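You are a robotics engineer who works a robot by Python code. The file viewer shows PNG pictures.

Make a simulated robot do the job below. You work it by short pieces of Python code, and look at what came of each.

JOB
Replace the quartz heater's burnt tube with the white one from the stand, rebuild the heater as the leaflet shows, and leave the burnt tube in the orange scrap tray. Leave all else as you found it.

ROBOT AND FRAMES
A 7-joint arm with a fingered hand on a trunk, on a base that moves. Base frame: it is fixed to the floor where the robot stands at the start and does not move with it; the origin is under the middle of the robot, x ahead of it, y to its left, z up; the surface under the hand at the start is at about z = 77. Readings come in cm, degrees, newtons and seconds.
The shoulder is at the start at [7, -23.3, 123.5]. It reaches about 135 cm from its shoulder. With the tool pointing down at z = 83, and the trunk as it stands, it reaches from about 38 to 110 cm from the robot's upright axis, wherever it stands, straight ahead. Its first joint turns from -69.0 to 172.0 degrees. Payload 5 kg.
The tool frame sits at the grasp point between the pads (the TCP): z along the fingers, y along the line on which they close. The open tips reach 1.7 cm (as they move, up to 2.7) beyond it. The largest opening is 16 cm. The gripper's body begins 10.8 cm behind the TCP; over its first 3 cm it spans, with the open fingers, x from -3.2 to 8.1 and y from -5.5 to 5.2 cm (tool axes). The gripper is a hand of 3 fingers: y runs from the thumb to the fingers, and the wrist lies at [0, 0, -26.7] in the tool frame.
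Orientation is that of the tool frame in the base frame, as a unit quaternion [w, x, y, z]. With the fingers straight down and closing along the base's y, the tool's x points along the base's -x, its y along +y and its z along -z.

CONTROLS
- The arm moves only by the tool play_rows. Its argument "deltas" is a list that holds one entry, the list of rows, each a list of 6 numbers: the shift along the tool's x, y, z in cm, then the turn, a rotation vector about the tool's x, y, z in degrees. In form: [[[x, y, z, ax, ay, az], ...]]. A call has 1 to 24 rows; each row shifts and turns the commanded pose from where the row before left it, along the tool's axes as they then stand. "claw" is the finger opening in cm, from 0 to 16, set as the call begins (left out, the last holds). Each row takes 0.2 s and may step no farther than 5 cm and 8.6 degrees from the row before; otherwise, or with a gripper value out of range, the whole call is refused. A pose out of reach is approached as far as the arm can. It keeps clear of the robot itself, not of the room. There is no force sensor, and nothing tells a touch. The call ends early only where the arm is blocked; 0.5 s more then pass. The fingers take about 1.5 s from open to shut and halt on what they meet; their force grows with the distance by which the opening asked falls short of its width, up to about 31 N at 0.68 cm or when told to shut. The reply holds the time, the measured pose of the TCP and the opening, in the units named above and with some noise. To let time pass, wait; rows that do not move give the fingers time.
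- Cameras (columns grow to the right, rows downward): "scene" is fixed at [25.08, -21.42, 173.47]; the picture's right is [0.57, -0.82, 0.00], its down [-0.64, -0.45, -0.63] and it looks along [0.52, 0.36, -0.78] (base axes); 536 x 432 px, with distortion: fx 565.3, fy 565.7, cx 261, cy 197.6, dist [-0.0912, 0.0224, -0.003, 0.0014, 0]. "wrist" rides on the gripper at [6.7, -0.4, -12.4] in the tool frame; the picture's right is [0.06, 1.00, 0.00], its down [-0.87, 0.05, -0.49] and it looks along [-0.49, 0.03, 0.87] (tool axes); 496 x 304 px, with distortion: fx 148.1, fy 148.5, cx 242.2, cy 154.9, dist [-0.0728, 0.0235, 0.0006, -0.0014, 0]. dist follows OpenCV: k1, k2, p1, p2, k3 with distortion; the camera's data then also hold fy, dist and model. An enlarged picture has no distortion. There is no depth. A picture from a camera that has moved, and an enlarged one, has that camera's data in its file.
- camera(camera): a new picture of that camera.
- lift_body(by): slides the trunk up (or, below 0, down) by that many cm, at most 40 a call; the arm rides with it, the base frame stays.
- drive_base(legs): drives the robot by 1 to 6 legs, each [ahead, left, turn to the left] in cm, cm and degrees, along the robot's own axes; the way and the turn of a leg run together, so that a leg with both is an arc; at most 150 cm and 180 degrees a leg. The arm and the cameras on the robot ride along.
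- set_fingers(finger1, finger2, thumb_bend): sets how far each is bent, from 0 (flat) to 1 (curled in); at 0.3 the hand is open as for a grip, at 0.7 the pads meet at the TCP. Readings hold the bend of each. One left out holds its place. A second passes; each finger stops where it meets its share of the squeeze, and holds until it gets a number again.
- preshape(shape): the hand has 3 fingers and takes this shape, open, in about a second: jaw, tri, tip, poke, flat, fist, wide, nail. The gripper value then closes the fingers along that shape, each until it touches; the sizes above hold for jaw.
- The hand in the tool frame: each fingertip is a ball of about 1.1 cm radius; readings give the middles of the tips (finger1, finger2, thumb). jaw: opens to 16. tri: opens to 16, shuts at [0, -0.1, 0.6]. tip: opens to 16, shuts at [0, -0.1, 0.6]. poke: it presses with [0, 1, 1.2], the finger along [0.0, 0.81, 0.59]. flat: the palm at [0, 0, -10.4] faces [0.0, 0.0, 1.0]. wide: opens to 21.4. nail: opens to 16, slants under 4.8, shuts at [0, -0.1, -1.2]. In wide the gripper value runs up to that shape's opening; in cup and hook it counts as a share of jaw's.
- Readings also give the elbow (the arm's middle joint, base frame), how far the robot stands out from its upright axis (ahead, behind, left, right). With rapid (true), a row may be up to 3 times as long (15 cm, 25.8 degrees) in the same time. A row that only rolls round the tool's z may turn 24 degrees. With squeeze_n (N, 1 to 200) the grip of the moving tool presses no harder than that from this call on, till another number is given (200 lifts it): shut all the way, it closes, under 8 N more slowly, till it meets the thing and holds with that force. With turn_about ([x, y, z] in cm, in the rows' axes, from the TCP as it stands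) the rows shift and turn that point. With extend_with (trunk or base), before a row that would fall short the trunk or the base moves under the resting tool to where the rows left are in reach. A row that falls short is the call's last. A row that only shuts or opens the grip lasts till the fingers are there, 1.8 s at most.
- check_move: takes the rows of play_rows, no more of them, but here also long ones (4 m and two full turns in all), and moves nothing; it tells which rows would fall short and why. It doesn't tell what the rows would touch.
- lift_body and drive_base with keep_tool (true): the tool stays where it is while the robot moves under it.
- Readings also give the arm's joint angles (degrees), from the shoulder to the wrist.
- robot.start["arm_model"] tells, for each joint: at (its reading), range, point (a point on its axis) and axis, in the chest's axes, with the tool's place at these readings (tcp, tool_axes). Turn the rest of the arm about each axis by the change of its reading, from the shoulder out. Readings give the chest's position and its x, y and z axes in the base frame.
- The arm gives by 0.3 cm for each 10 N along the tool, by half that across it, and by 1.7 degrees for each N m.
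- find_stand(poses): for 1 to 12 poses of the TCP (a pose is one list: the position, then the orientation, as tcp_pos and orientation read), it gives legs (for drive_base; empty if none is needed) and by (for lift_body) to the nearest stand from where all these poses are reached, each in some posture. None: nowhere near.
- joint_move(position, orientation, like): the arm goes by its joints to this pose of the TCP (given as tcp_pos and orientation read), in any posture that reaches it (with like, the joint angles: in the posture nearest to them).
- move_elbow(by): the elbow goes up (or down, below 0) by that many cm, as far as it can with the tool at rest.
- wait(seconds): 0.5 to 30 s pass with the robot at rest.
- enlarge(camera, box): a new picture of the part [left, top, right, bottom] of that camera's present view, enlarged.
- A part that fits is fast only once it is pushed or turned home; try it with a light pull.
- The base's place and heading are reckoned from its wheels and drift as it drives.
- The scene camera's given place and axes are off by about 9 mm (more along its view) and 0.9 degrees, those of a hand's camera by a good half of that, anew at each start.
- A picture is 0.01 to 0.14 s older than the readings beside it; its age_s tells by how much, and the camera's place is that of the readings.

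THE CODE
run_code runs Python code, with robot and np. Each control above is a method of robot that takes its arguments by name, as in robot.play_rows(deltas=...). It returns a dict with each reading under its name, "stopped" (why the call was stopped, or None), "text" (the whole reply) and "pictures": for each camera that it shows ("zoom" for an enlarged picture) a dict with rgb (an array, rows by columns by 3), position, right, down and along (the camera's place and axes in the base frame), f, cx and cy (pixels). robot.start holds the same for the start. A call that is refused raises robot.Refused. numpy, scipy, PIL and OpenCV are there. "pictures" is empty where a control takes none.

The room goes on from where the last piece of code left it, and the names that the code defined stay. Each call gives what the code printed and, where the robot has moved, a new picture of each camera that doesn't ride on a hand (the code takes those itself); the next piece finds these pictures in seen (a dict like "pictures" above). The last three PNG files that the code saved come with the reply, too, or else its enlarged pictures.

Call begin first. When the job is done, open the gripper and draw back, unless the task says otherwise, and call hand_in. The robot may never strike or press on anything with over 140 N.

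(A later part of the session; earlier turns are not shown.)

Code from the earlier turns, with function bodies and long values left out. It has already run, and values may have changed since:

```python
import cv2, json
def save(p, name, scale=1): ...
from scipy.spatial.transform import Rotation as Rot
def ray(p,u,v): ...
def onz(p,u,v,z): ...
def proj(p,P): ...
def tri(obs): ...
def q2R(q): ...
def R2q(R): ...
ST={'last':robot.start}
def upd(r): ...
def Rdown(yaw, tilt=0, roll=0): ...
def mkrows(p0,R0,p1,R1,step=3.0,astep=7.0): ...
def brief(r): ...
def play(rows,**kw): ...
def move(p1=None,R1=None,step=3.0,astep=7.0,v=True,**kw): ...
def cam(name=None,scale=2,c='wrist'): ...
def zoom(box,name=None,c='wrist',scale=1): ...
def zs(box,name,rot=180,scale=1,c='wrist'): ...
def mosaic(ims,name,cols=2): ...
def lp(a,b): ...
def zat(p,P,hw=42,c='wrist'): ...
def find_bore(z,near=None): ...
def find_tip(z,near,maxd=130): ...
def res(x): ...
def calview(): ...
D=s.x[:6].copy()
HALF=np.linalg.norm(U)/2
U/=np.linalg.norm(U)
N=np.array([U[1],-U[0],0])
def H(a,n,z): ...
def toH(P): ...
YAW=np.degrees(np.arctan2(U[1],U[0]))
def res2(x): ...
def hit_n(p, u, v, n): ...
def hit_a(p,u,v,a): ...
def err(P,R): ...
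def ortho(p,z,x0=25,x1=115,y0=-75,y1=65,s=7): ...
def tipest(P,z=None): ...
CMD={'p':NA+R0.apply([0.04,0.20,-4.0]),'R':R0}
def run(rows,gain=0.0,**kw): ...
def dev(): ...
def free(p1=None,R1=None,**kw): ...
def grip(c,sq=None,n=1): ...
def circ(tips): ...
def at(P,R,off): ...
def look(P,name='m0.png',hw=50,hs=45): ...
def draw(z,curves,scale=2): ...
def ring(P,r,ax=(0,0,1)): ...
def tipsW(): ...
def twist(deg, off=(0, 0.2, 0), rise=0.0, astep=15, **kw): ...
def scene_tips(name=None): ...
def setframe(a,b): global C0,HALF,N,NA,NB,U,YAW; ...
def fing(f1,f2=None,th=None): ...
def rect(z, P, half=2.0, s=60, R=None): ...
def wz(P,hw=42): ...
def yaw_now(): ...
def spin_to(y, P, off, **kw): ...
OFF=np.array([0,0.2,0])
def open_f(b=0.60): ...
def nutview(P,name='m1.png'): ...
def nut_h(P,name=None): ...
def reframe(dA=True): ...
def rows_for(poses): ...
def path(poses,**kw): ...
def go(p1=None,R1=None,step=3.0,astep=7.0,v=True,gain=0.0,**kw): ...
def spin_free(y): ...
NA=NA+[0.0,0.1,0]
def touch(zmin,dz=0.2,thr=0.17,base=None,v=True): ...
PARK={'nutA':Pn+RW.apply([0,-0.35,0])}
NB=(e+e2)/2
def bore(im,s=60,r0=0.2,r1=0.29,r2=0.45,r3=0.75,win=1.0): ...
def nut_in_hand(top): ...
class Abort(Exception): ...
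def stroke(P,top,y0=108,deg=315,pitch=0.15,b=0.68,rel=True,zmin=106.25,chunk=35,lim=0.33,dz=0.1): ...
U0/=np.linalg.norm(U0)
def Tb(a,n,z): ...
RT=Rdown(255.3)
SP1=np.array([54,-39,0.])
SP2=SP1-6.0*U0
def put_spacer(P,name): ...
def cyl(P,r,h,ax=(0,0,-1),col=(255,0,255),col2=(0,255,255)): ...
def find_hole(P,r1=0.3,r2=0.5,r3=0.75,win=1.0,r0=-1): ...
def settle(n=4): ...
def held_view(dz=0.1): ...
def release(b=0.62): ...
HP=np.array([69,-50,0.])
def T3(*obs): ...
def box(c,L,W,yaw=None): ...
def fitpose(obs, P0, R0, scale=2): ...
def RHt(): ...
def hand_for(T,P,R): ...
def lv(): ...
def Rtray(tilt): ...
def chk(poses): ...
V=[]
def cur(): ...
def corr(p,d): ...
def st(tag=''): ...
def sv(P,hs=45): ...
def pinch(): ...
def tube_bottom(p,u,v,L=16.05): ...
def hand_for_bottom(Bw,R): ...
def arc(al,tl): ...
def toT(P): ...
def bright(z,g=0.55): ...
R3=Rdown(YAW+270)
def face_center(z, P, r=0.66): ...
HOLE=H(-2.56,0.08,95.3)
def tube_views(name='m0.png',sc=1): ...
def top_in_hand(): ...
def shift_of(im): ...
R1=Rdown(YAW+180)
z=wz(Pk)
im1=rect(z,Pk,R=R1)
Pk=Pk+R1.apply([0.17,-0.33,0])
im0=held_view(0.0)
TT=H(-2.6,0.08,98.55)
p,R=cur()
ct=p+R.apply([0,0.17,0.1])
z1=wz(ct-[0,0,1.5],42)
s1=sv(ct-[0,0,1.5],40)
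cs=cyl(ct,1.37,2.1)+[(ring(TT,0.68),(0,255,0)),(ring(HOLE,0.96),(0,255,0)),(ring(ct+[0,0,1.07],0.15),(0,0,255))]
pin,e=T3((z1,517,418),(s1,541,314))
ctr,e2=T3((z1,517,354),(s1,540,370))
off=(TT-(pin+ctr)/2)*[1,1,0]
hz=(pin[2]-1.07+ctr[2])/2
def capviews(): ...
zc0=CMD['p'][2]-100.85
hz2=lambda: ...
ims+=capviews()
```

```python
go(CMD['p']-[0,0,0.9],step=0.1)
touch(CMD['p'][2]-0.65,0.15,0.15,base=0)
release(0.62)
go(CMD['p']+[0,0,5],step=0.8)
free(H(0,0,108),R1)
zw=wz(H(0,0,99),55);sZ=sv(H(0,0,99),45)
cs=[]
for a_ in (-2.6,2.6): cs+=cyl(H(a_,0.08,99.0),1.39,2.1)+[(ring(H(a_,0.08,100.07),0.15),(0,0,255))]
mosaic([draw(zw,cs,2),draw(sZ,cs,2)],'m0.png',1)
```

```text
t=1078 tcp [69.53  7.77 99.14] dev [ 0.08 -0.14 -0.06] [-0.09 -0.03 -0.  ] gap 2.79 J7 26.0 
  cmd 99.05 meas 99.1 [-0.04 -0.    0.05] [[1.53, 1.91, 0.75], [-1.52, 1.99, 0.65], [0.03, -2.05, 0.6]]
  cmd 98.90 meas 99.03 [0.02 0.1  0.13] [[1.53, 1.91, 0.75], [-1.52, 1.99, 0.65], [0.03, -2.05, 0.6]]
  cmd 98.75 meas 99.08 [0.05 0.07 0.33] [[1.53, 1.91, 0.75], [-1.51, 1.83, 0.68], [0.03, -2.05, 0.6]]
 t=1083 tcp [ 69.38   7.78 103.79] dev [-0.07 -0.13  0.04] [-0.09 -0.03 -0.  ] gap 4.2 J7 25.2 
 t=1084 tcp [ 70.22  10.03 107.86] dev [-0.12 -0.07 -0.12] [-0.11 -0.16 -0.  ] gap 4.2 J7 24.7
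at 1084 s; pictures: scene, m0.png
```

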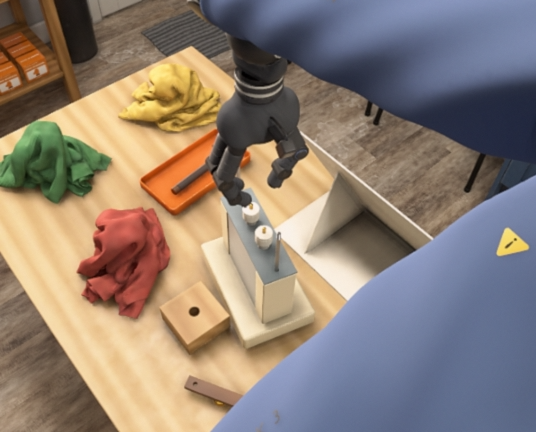

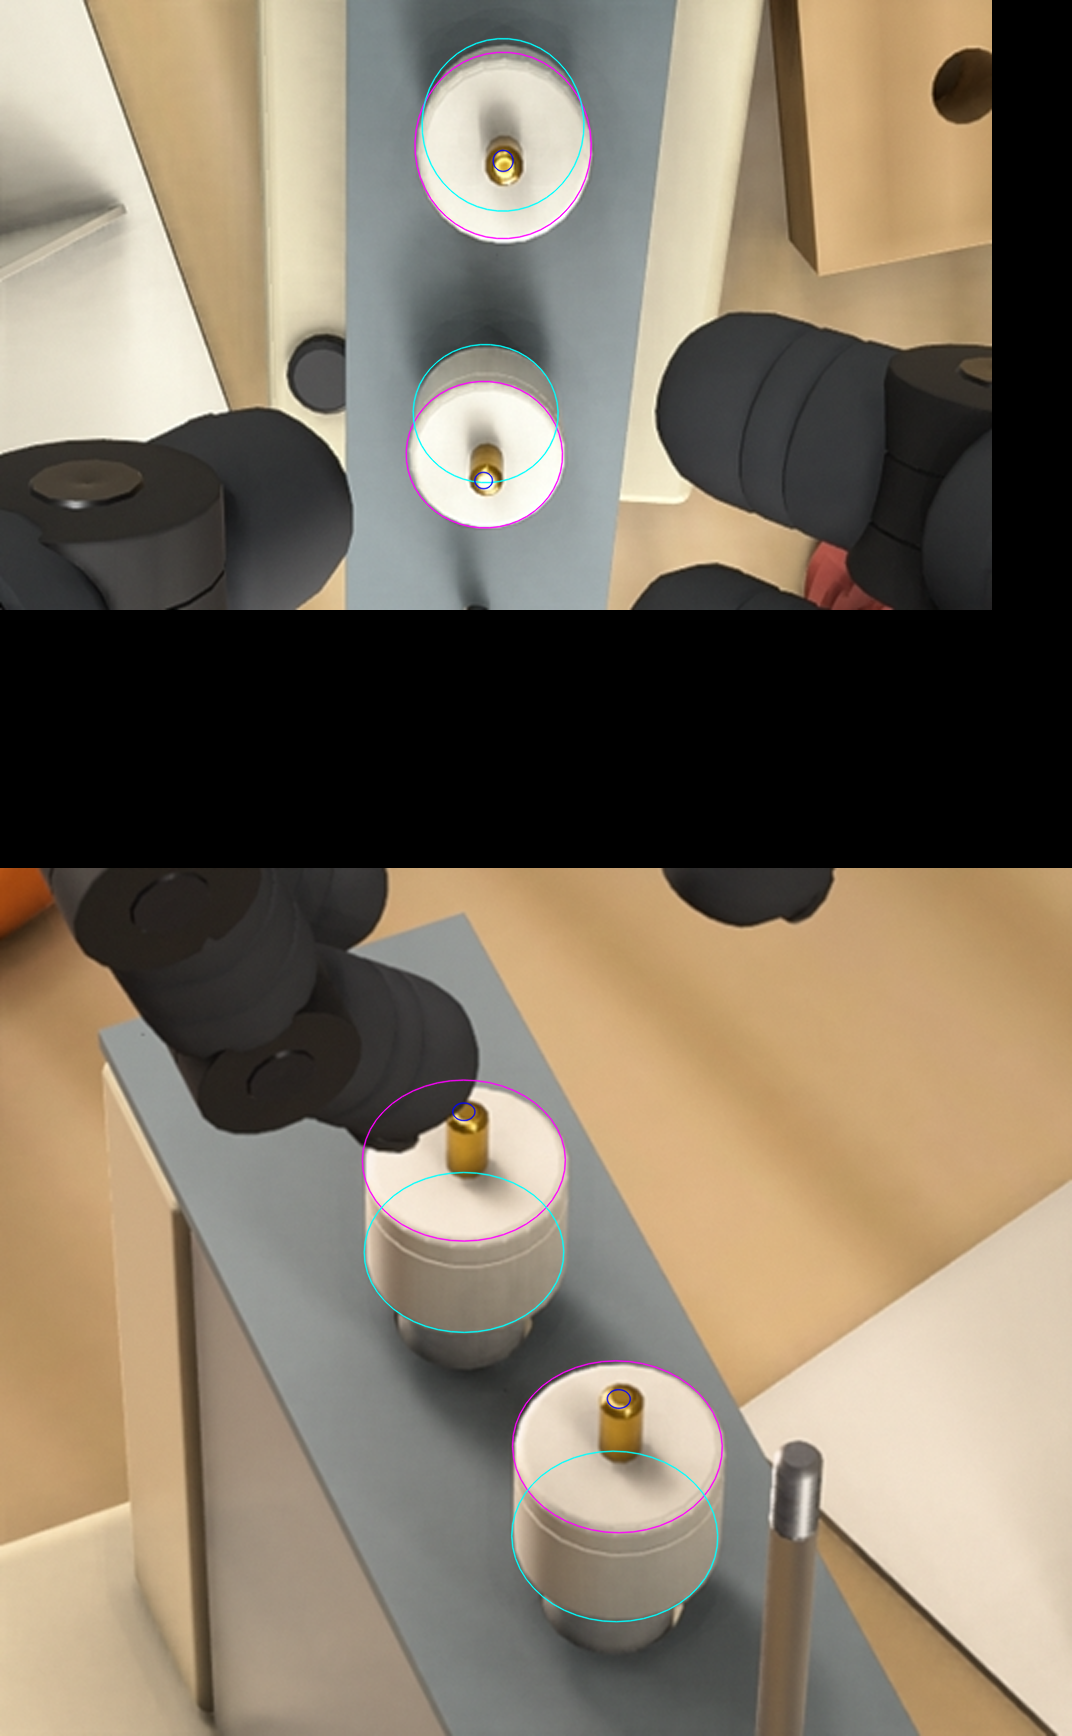

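```python
free([66,10,114],R1,claw=10)
r=upd(robot.drive_base(legs=[[0,-15.9,0]]));print(r['robot x, y, heading'],r['stopped'])
E=np.zeros(3);CMD['p'],CMD['R']=cur()
def reg_views(name='m0.png'):
    global V
    V=[];ims=[]
    for P,yw in ((H(-3,0,110.5),180),(H(3,0,110.5),180),(H(0,-1,111),110),(H(0,0,111),240)):
        free(P,Rdown(YAW+yw),v=False,claw=12)
        p=corr(cam(),D)
        for Q in (NA,NB):
            z=corr(zat(p,Q),D);V.append((z,Q));im=rect(z,Q,half=1.0,s=120);cv2.circle(im,(120,120),24,(255,0,255),1);ims.append(im)
    mosaic(ims,name,4)
reg_views()
```

```text
t=1085 tcp [ 65.91   9.92 114.09] dev [-0.08 -0.07  0.08] [-0.09 -0.29  0.08] gap 9.78 J7 27.0 
[-0.03, 0.37, 0.2] None
at 1097 s; pictures: scene, m0.png
```

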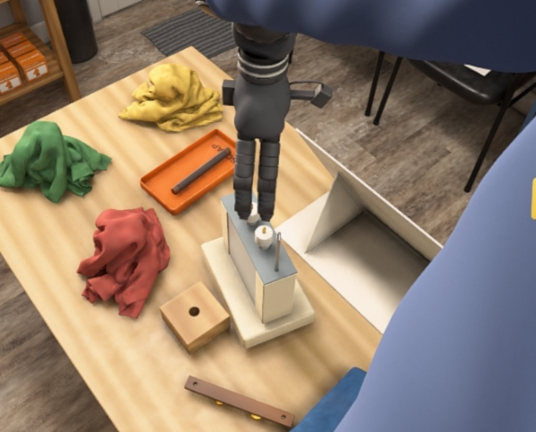

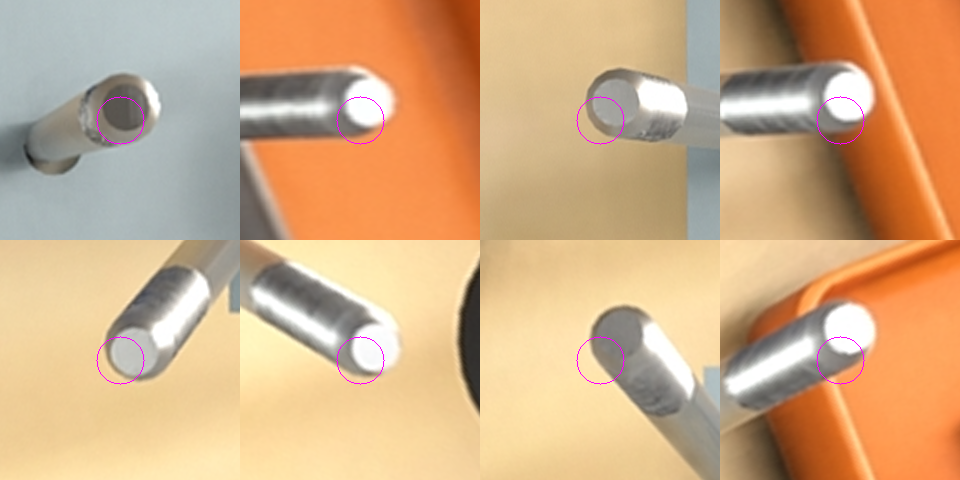

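```python
E=0.10*U-0.155*N;CMD['p']=CMD['p']-E
mid=(SP1+SP2)/2
free([60,-25,111],Rdown(270),v=False)
free(mid+[0,0,100],Rdown(281),v=False,claw=6)
free(mid+[0,0,85],Rdown(281))
za=wz(mid+[0,0,79.6],60)
free(mid+[0,0,85],Rdown(200))
zb=wz(mid+[0,0,79.6],60)
cs=[(box(mid+[0,0,79.65],8,1.58,75.3),(0,255,0))]
mosaic([draw(za,cs,2),draw(zb,cs,2)],'m0.png',1)
```

```text
t=1104 tcp [ 53.08 -41.91  84.96] dev [-0.13  0.   -0.03] [ 0.04  0.18 -0.01] gap 6.03 J7 -41.9 
 t=1107 tcp [ 53.22 -42.    84.94] dev [-0.01 -0.08 -0.05] [ 0.11  0.25 -0.1 ] gap 6.03 J7 38.7
at 1107 s; pictures: scene, m0.png
```

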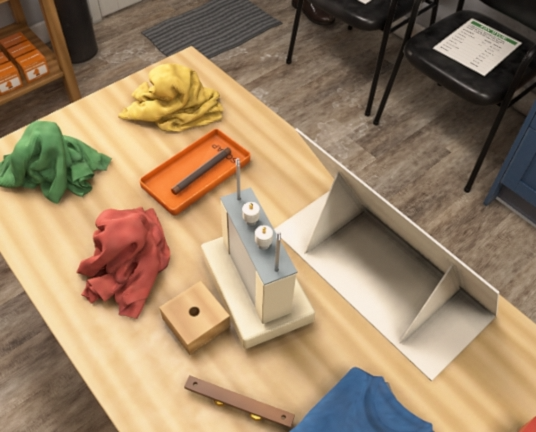

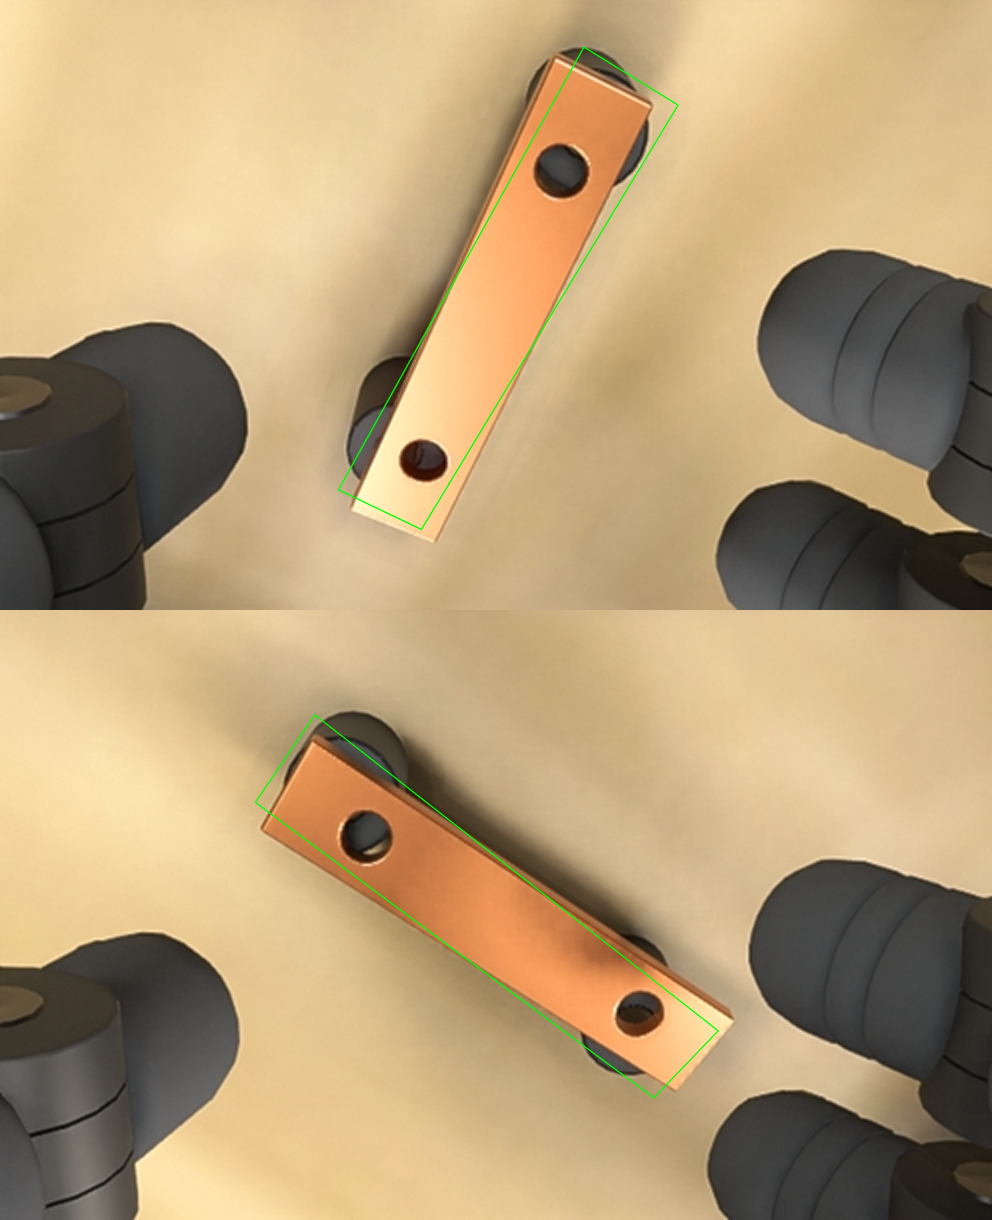

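```python
obs=[(za,(-2.6,0,0),561,171),(za,(2.6,0,0),423.5,460),(za,(-4,0.79,0),652,107),(za,(-4,-0.79,0),556,59),(za,(4,-0.79,0),353,509),(za,(4,0.79,0),435,542),
     (zb,(-2.6,0,0),366,227),(zb,(2.6,0,0),639,403),(zb,(-4,0.79,0),316,131),(zb,(-4,-0.79,0),263,219),(zb,(4,0.79,0),733,412),(zb,(4,-0.79,0),676,479)]
Pk,Rk=fitpose(obs,mid+[0,0,79.65],Rot.from_euler('z',75.3,degrees=True));print(Pk)
yk=np.degrees(np.arctan2(*Rk.apply([1,0,0])[[1,0]]));print(yk)
R2=Rdown(yk+206.5,0,-2.8);O2=np.array([-0.75,0.05,0.56])
free(at(Pk+[0,0,4],R2,O2),R2,claw=4.5,squeeze_n=10)
upd(robot.set_fingers(finger1=0.5,finger2=0.63,thumb_bend=0.63))
go(at(Pk+[0,0,-0.2],R2,O2),step=0.6,squeeze_n=8)
z0_=wz(Pk,60);print(tipsW()-Pk)
r=upd(robot.set_fingers(finger2=0.665,thumb_bend=0.665));print(r['fingertips'])
r=upd(robot.set_fingers(finger2=0.69,thumb_bend=0.685));settle()
z1_=wz(Pk,60)
go(CMD['p']+[0,0,0.6],step=0.15);upd(robot.wait(seconds=2));print(ST['last']['fingertips'])
z2_=wz(Pk,60)
mosaic([draw(z0_,[(box(Pk,8,1.58,yk),(0,255,0))],1),draw(z1_,[(box(Pk,8,1.58,yk),(0,255,0))],1),draw(z2_,[(box(Pk+[0,0,0.6],8,1.58,yk),(0,255,0))],1)],'m0.png')
```

```text
fit res 0.077 pos H [-53.09  12.43  79.62] rot (roll a, pitch, yaw) [1.83 0.79 4.38]
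[ 53.28 -41.68  79.62]
79.69446761322195
 t=1110 tcp [ 53.57 -42.65  84.16] dev [ 0.01 -0.23 -0.01] [-0.03 -0.16 -0.04] gap 4.62 J7 -48.0 
 t=1113 tcp [ 53.61 -42.54  79.97] dev [ 0.05 -0.16 -0.01] [-0.12 -0.09 -0.2 ] gap 6.31 J7 -48.7 
[[-4.18 -3.76 -0.05]
 [-2.44 -0.14 -0.26]
 [ 2.79 -0.15 -0.23]]
[[1.55, 5.11, 0.65], [-1.54, 1.88, 0.62], [-0.01, -2.02, 0.53]]
settled [[1.55, 5.11, 0.65], [-1.54, 1.47, 0.79], [0.06, -1.63, 0.43]] [0.5, 0.67, 0.68] [ 0.11 -0.1   0.13]
 t=1117 tcp [ 53.52 -42.67  80.74] dev [-0.04 -0.29  0.16] [-0.03 -0.16 -0.2 ] gap 5.29 J7 -48.6 
[[1.55, 5.11, 0.65], [-1.54, 1.47, 0.79], [0.06, -1.63, 0.43]]
at 1119 s; pictures: scene, m0.png
```

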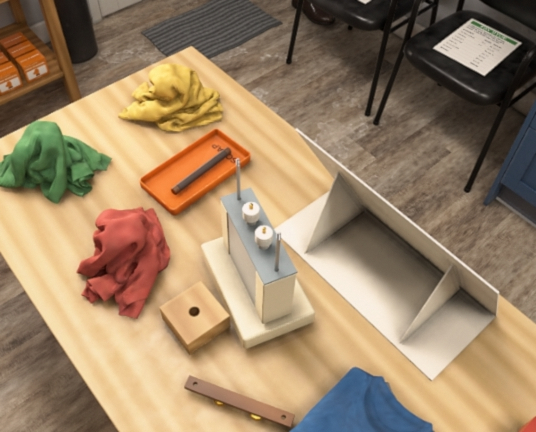

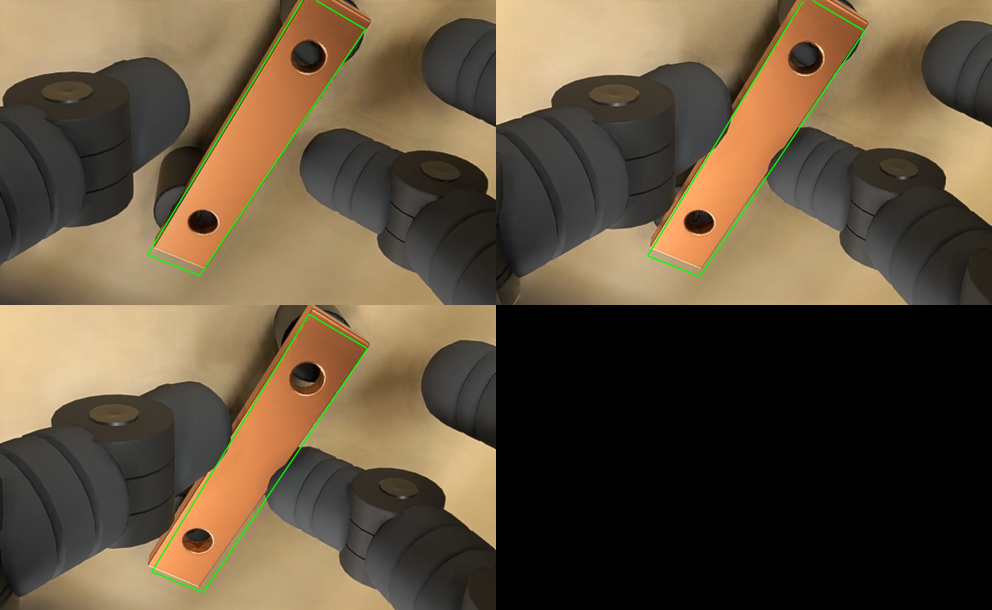

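```python
free(CMD['p']+[0,0,4],step=0.8)
free([CMD['p'][0],CMD['p'][1],111],step=1.5)
R2=Rdown(YAW+207.5,0,-2.8)
free([64,-8,111],Rdown(272,0,-2.8),step=1.5,v=False)
free(at(H(0,0.1,110),R2,O2),R2,step=1.5)
free(at(H(0,0.1,102),R2,O2),R2,step=1)
z2_,s2_=look(H(0,0.1,101.8),None,hw=70,hs=45)
mosaic([draw(q,[],2) for q in (z2_,s2_)],'m0.png',1)
```

```text
t=1121 tcp [ 53.54 -42.49  84.59] dev [-0.02 -0.1   0.01] [-0.09 -0.21 -0.17] gap 5.29 J7 -47.8 
 t=1125 tcp [ 53.54 -42.52 111.08] dev [-0.01 -0.11  0.07] [ 0.04 -0.03 -0.15] gap 5.29 J7 -50.1 
 t=1133 tcp [ 70.39   9.06 110.64] dev [-0.08 -0.2   0.07] [ 0.22 -0.15  0.  ] gap 5.29 J7 3.3 
 t=1135 tcp [ 70.45   9.24 102.49] dev [-0.02 -0.04 -0.06] [ 0.18 -0.21  0.  ] gap 5.29 J7 5.6
at 1135 s; pictures: scene, m0.png
```

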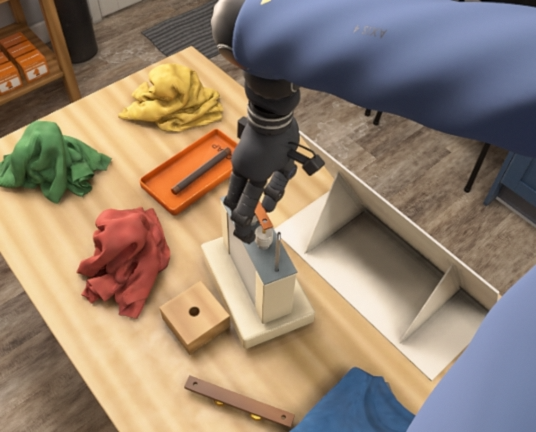

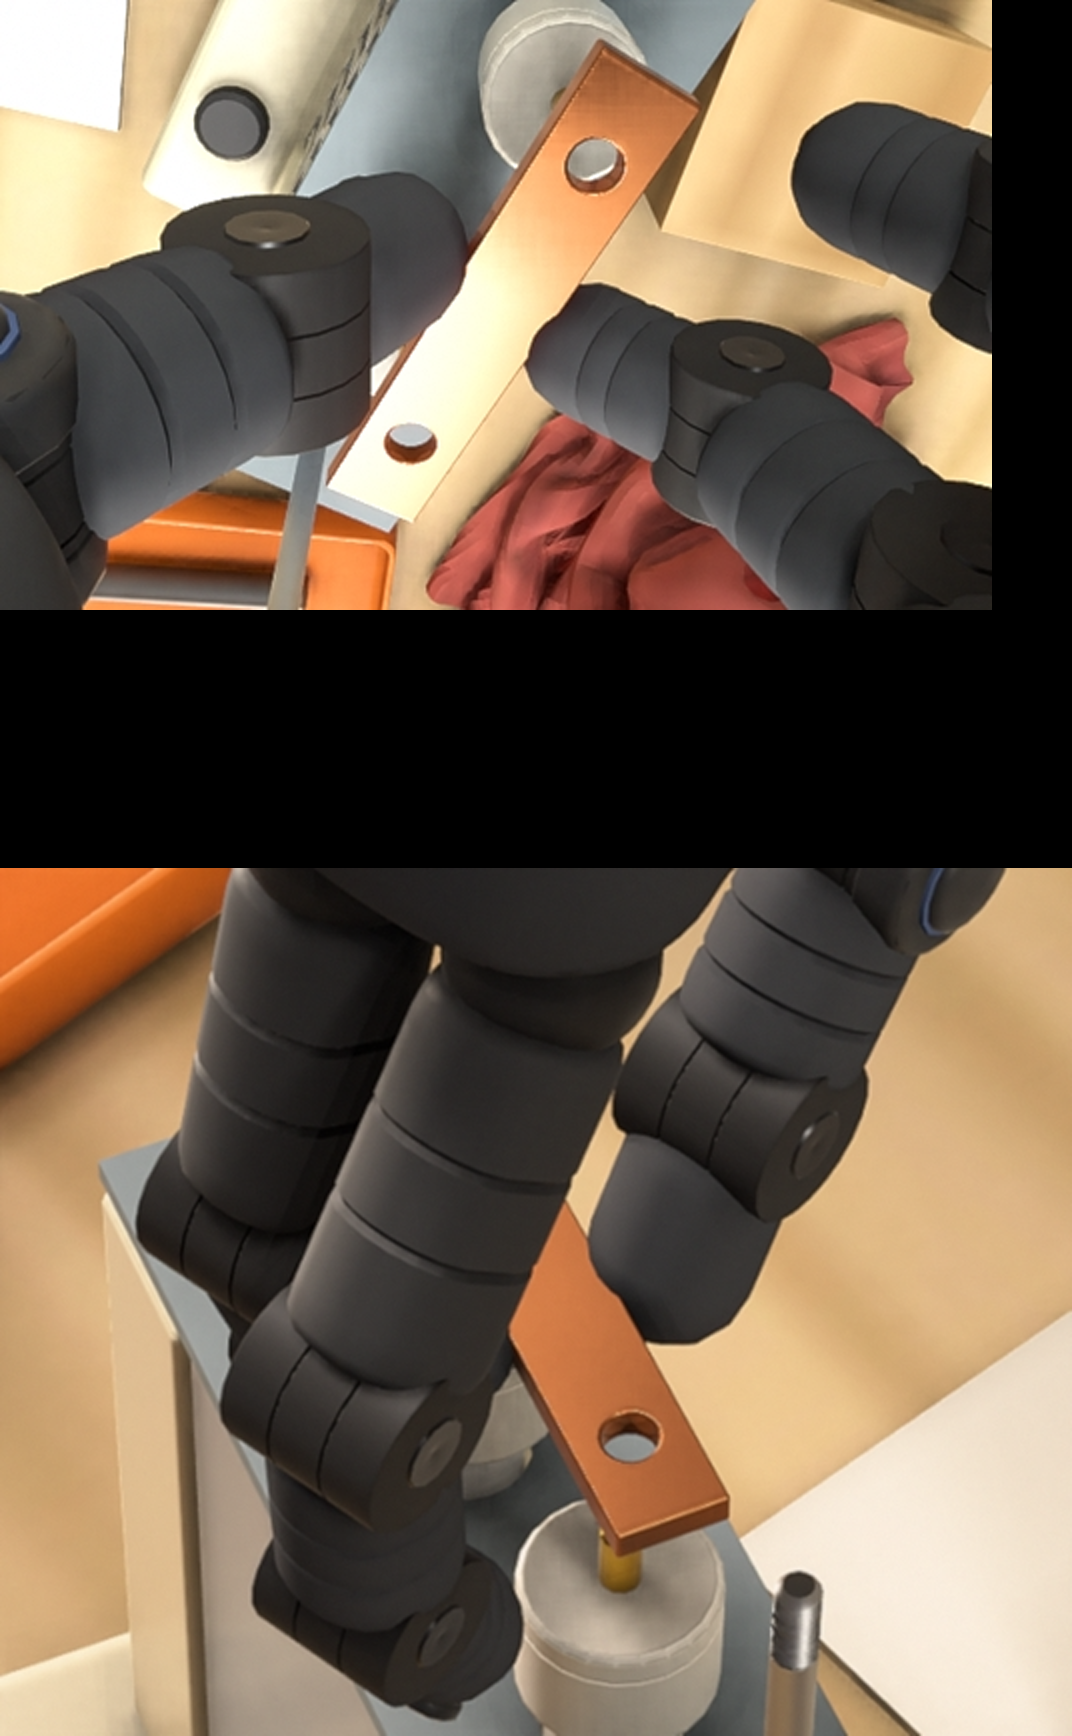

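```python
obs=[(z2_,(-2.6,0,0),595,166),(z2_,(2.6,0,0),410,442),(z2_,(-4,0.79,0),697,110),(z2_,(-4,-0.79,0),604,51),(z2_,(4,-0.79,0),329,487),(z2_,(4,0.79,0),414,521),
     (s2_,(-2.6,0,0),631,568),(s2_,(-4,0.79,0),617,670),(s2_,(-4,-0.79,0),728,629)]
Pk,Rk=fitpose(obs,H(0,0,102),RHt())
LINK_T=(CMD['R'].inv().apply(Pk-CMD['p']),CMD['R'].inv()*Rk);print(LINK_T[0])
P1,R1=hand_for(LINK_T,H(0,0.11,100.68),RHt())
go(P1,R1,step=0.3,astep=1.2)
def link_views(ztop,name='m0.png'):
    p=corr(cam(),D);qs=[corr(zat(p,H(a_,0.1,ztop),28),D) for a_ in (-2.6,2.6)]+[sv(H(-2.6,0.1,ztop),28)]
    cs=[]
    for a_ in (-2.6,2.6): cs+=[(ring(H(a_,0.11,ztop),0.42),(0,255,0)),(ring(H(a_,0.11,100.07),0.15),(0,0,255)),(ring(H(a_,0.11,99.0),1.39),(255,0,255))]
    mosaic([draw(q,cs,1) for q in qs],name);return qs
qs=link_views(100.68)
```

```text
fit res 0.061 pos H [ -0.05   0.1  102.08] rot (roll a, pitch, yaw) [-1.86  1.3   0.84]
[-0.71  0.07  0.48]
 t=1137 tcp [ 70.5    9.39 101.03] dev [-0.    0.08 -0.09] [ 0.03 -0.02 -0.14] gap 5.29 J7 6.2
at 1137 s; pictures: scene, m0.png
```

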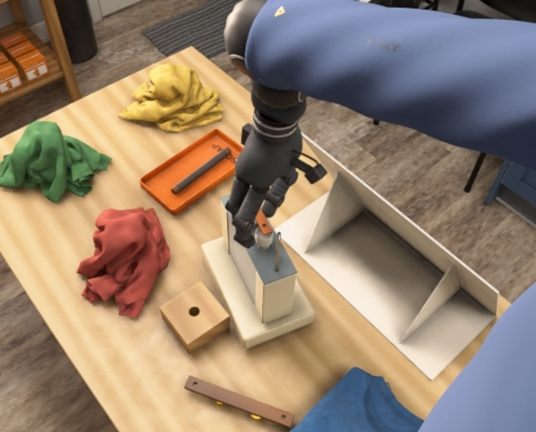

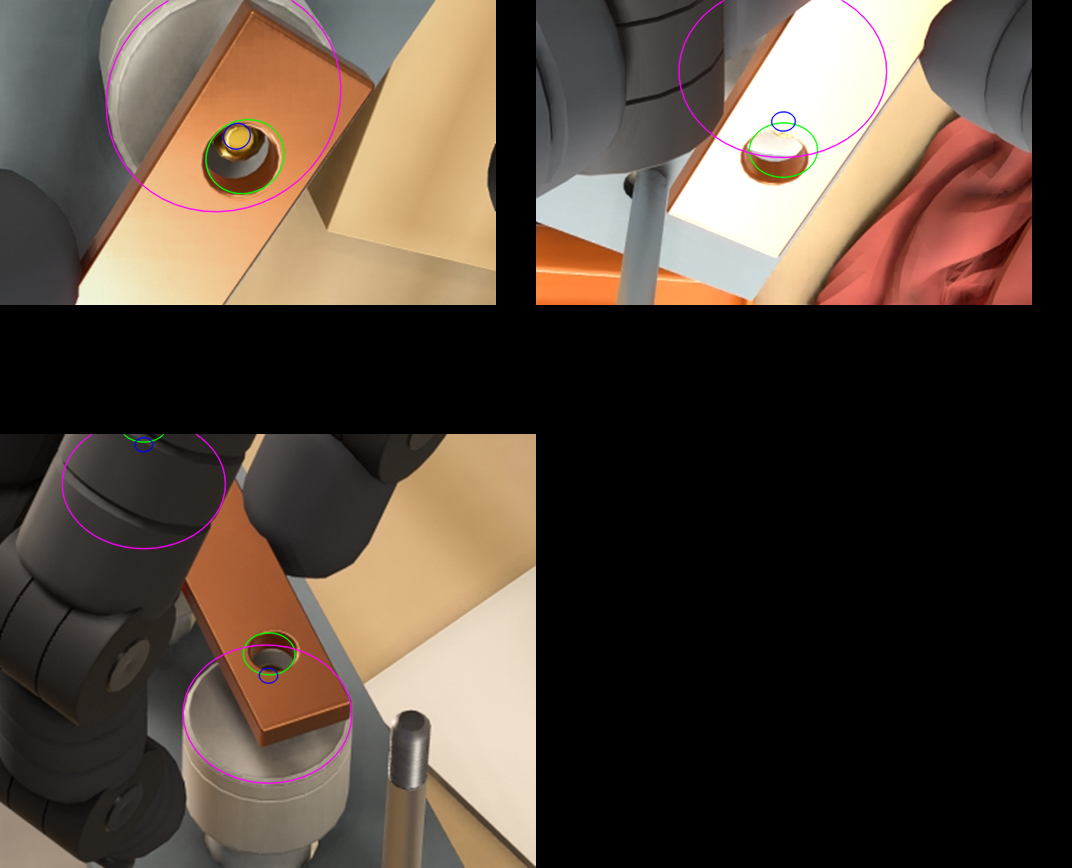

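```python
go(CMD['p']-0.07*U-0.03*N+[0,0,-0.1],step=0.1)
go(CMD['p']-[0,0,0.65],step=0.08);print(ST['last']['fingertips'])
qs=link_views(99.93)
```

```text
t=1138 tcp [ 70.45   9.35 101.01] dev [ 0.01  0.08 -0.02] [ 0.12 -0.11  0.18] gap 5.29 J7 6.3 
 t=1140 tcp [ 70.52   9.27 100.34] dev [ 0.08  0.   -0.04] [ 0.12 -0.11  0.18] gap 5.29 J7 6.3 
[[1.55, 5.11, 0.65], [-1.54, 1.47, 0.79], [0.06, -1.63, 0.43]]
at 1140 s; pictures: scene, m0.png
```

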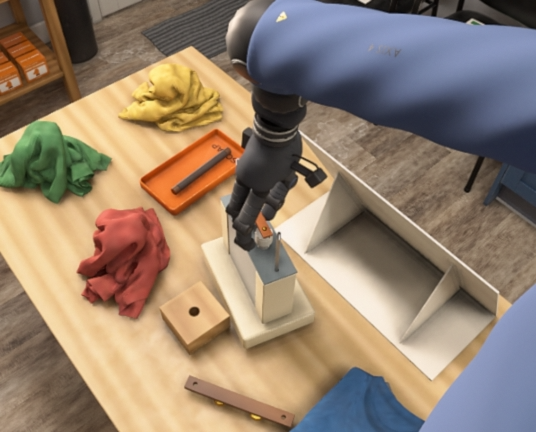

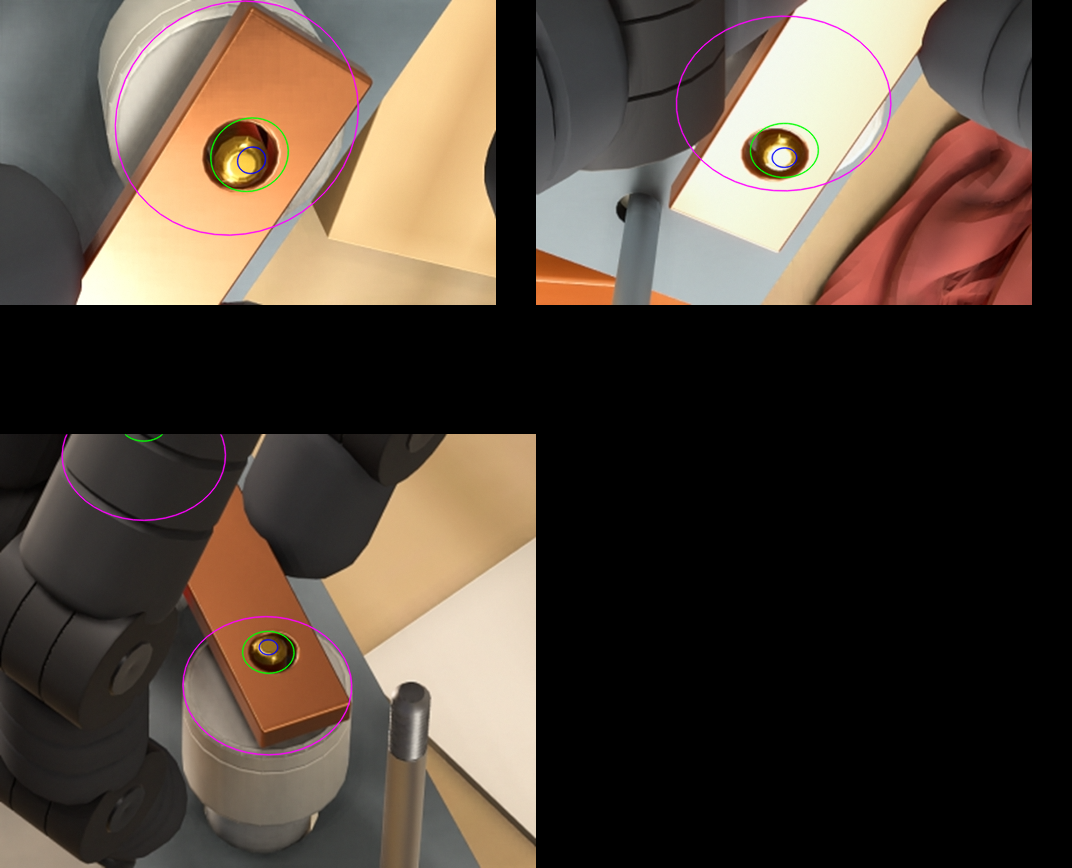

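```python
go(CMD['p']-[0,0,0.5],step=0.08)
upd(robot.set_fingers(finger2=0.655,thumb_bend=0.665))
upd(robot.set_fingers(finger2=0.63,thumb_bend=0.63))
go(CMD['p']+[0,0,4],step=0.7)
R1=Rdown(YAW+180)
free(H(0,0,109),R1,claw=8.5)
zw=wz(H(0,0,99),55)
free([64,-25,112],RT)
sZ=sv(H(0,0,99),45)
cs=[(box(H(0,0.11,99.42),8,1.58),(0,255,0))]
mosaic([draw(zw,cs,1),draw(sZ,cs,1)],'m0.png')
```

```text
t=1142 tcp [ 70.31   9.13 100.02] dev [-0.12 -0.14  0.15] [ 0.12 -0.11  0.18] gap 5.29 J7 6.4 
 t=1145 tcp [ 70.44   9.22 103.8 ] dev [ 0.   -0.05 -0.08] [ 0.12 -0.11  0.18] gap 6.24 J7 5.5 
 t=1147 tcp [ 70.5   10.02 109.04] dev [ 0.11 -0.06  0.04] [ 0.02 -0.07 -0.13] gap 8.44 J7 31.8 
 t=1150 tcp [ 63.86 -25.09 112.08] dev [-0.12 -0.07  0.07] [ 0.44 -0.11 -0.03] gap 8.44 J7 -3.7
at 1150 s; pictures: scene, m0.png
```

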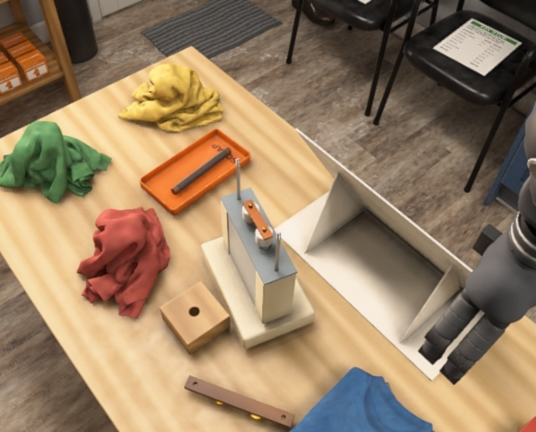

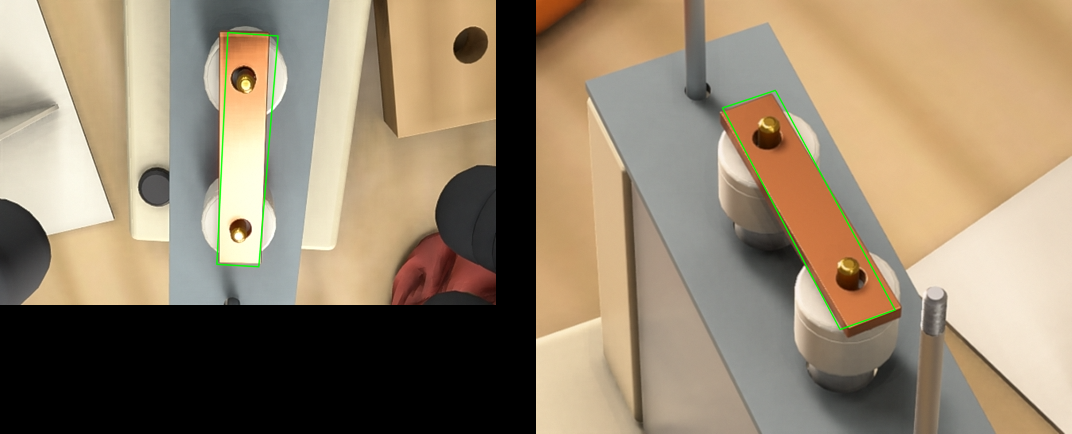

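```python
free(HP+[-2,3,108],RT,v=False)
free(HP+[0,0,88],RT)
hA=HP-HALF*U0+[0,0,82.65];hB=HP+HALF*U0+[0,0,82.65]
QA,sa,ia=find_hole(hA,r1=0.36,r2=0.5,r3=0.9);QB,sb_,ib=find_hole(hB,r1=0.36,r2=0.5,r3=0.9)
print(QA,QB,sa,sb_,np.linalg.norm(QA-QB))
mosaic([ia,ib],'m0.png')
```

```text
t=1154 tcp [ 68.84 -50.12  88.01] dev [-0.13 -0.1   0.01] [-0.1   0.08 -0.17] gap 8.45 J7 -32.8 
[ 67.29 -57.57  82.65] [ 71.13 -42.63  82.65] 0.9387844800949097 1.2236257791519165 15.427678718745602
at 1154 s; pictures: scene, m0.png
```

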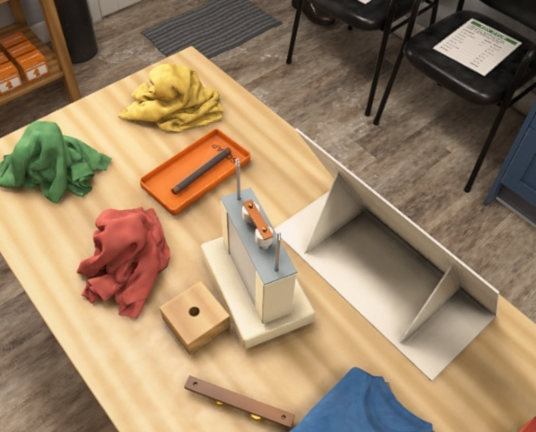

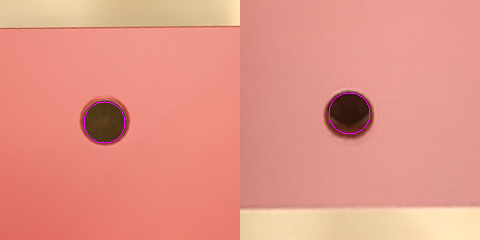

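```python
hc=(QA+QB)/2;yh=np.degrees(np.arctan2(*(QB-QA)[[1,0]]));Rh=Rdown(yh+180)
go([hc[0],hc[1],81.2],Rh,step=1.5)
r=grip(0,16);settle()
go(CMD['p']+[0,0,2],step=0.4)
free([hc[0],hc[1],113],step=2)
R1=Rdown(YAW+180)
free([64,-12,114],Rdown(248),step=2,v=False)
free(H(0,0,113.5),R1,step=2)
free(H(0,0,111.2),R1,step=1)
def hood_views(name='m0.png',ztop=None,hw=42):
    zt=cur()[0][2]+1.33 if ztop is None else ztop
    p=corr(cam(),D);qs=[corr(zat(p,H(a_,0,zt),hw),D) for a_ in (-HALF,HALF)]+[sv(H(-HALF,0,zt-2.5),42)]
    cs=[(box(H(0,0,zt),18.76,5.76),(0,255,0)),(box(H(0,0,zt-5.7),18.76,5.76),(0,255,255))]
    for a_ in (-HALF,HALF): cs+=[(ring(H(a_,0,zt),0.41),(0,255,0)),(ring(H(a_,0,105.61),0.19),(0,0,255))]
    mosaic([draw(q,cs,1) for q in qs],name);return qs,zt
qs,zt=hood_views()
```

```text
t=1155 tcp [ 69.26 -50.18  81.17] dev [ 0.05 -0.07 -0.03] [-0.06  0.4   0.16] gap 8.45 J7 -34.6 
grip 0 gap 5.31 tips [[1.52, 3.73, 0.65], [-1.46, 3.74, 0.66], [0.0, -3.82, 0.39]] dev [ 0.06 -0.07 -0.03]
settled [[1.52, 3.73, 0.65], [-1.46, 3.74, 0.66], [0.0, -3.82, 0.39]] [0.57, 0.57, 0.57] [ 0.07 -0.06 -0.02]
 t=1159 tcp [ 69.3  -50.24  83.27] dev [ 0.09 -0.13  0.07] [-0.08  0.24 -0.  ] gap 5.29 J7 -34.6 
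 t=1162 tcp [ 69.36 -50.08 113.22] dev [0.13 0.02 0.19] [-0.06  0.2  -0.  ] gap 5.29 J7 -38.3 
 t=1170 tcp [ 70.35  10.19 113.32] dev [-0.01  0.08 -0.15] [0.02 0.2  0.1 ] gap 5.17 J7 30.0 
 t=1171 tcp [ 70.44  10.23 111.05] dev [ 0.06  0.11 -0.13] [-0.06  0.22  0.08] gap 5.17 J7 30.8
at 1171 s; pictures: scene, m0.png
```

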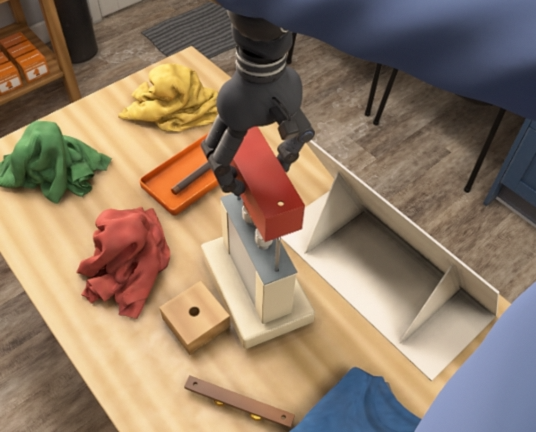

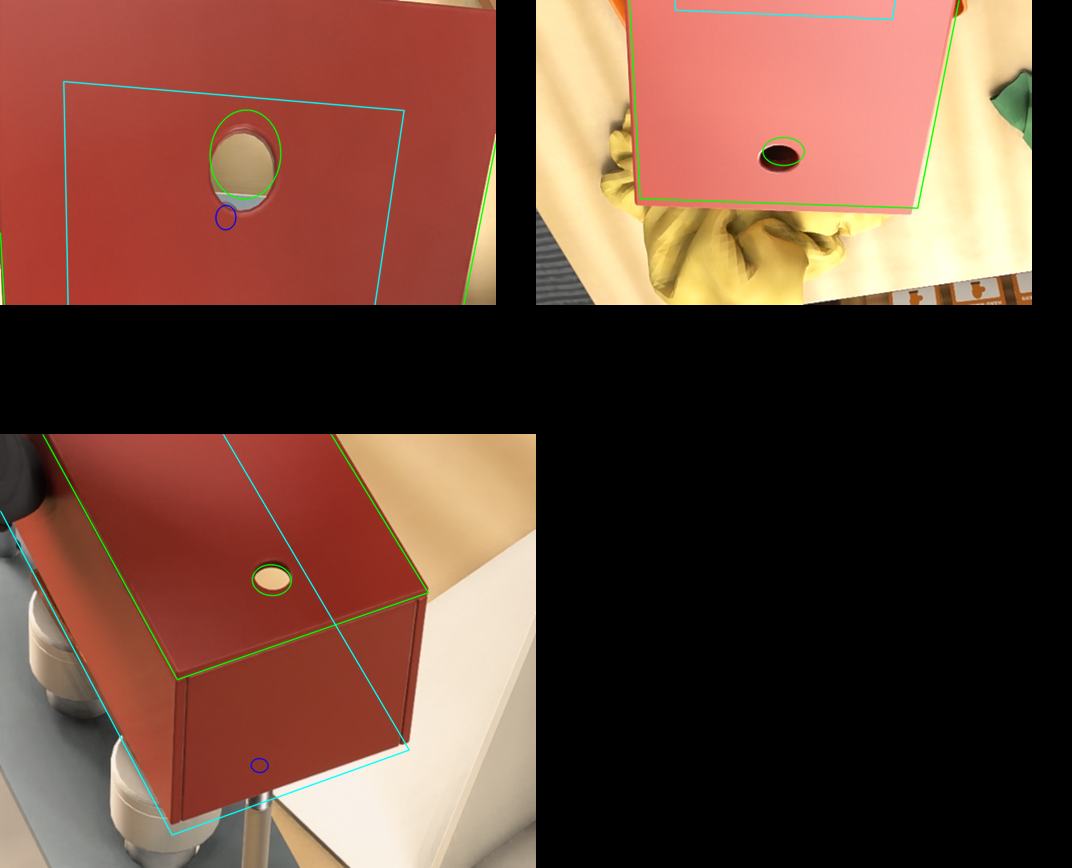

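```python
go(CMD['p']-0.16*U-0.05*N,step=0.3)
go([CMD['p'][0],CMD['p'][1],105.0],step=0.6)
qs,zt=hood_views(hw=36);print(zt)
```

```text
t=1172 tcp [ 70.25   9.95 111.18] dev [ 0.   -0.06  0.  ] [0.1  0.17 0.08] gap 5.17 J7 30.9 
 t=1175 tcp [ 70.27  10.02 104.92] dev [ 0.02  0.01 -0.08] [-0.06  0.22  0.08] gap 5.17 J7 32.9 
106.25
at 1175 s; pictures: scene, m0.png
```

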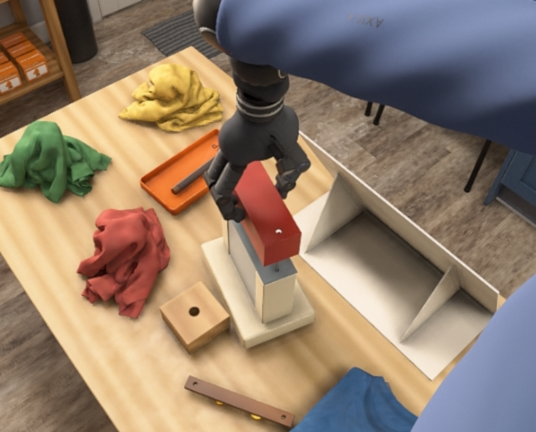

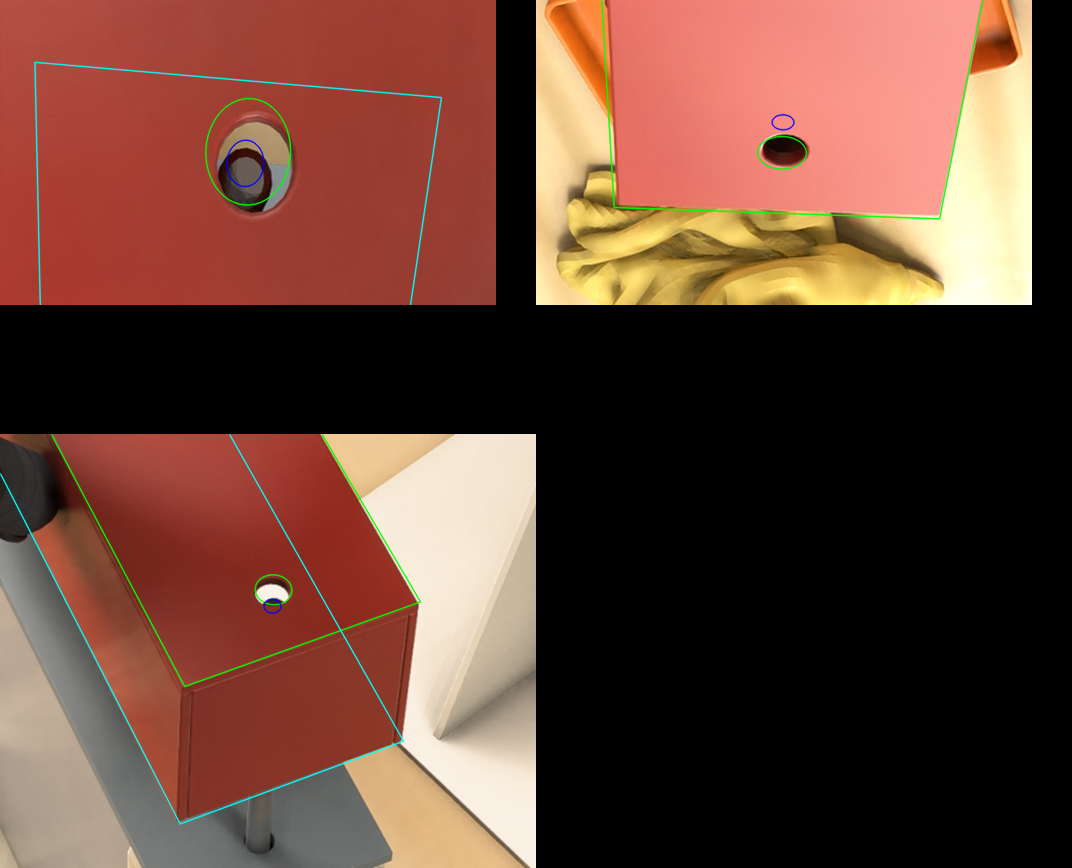

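```python
go(CMD['p']-0.04*U+0.04*N+[0,0,-0.1],step=0.1)
ok=touch(103.7,0.3,0.2,base=0)
qs,zt=hood_views(hw=36);print(ok,zt)
```

```text
t=1175 tcp [ 70.28  10.01 104.92] dev [0.01 0.06 0.02] [-0.06  0.22  0.08] gap 5.17 J7 32.9 
  cmd 104.60 meas 104.54 [ 0.03  0.06 -0.06] [[1.52, 3.73, 0.65], [-1.53, 3.67, 0.58], [0.01, -3.8, 0.5]]
  cmd 104.30 meas 104.24 [ 0.04  0.04 -0.06] [[1.52, 3.73, 0.65], [-1.53, 3.67, 0.58], [0.01, -3.8, 0.5]]
  cmd 104.00 meas 103.86 [ 0.07  0.04 -0.14] [[1.52, 3.73, 0.65], [-1.53, 3.67, 0.58], [0.01, -3.8, 0.5]]
False 105.19
at 1177 s; pictures: scene, m0.png
```

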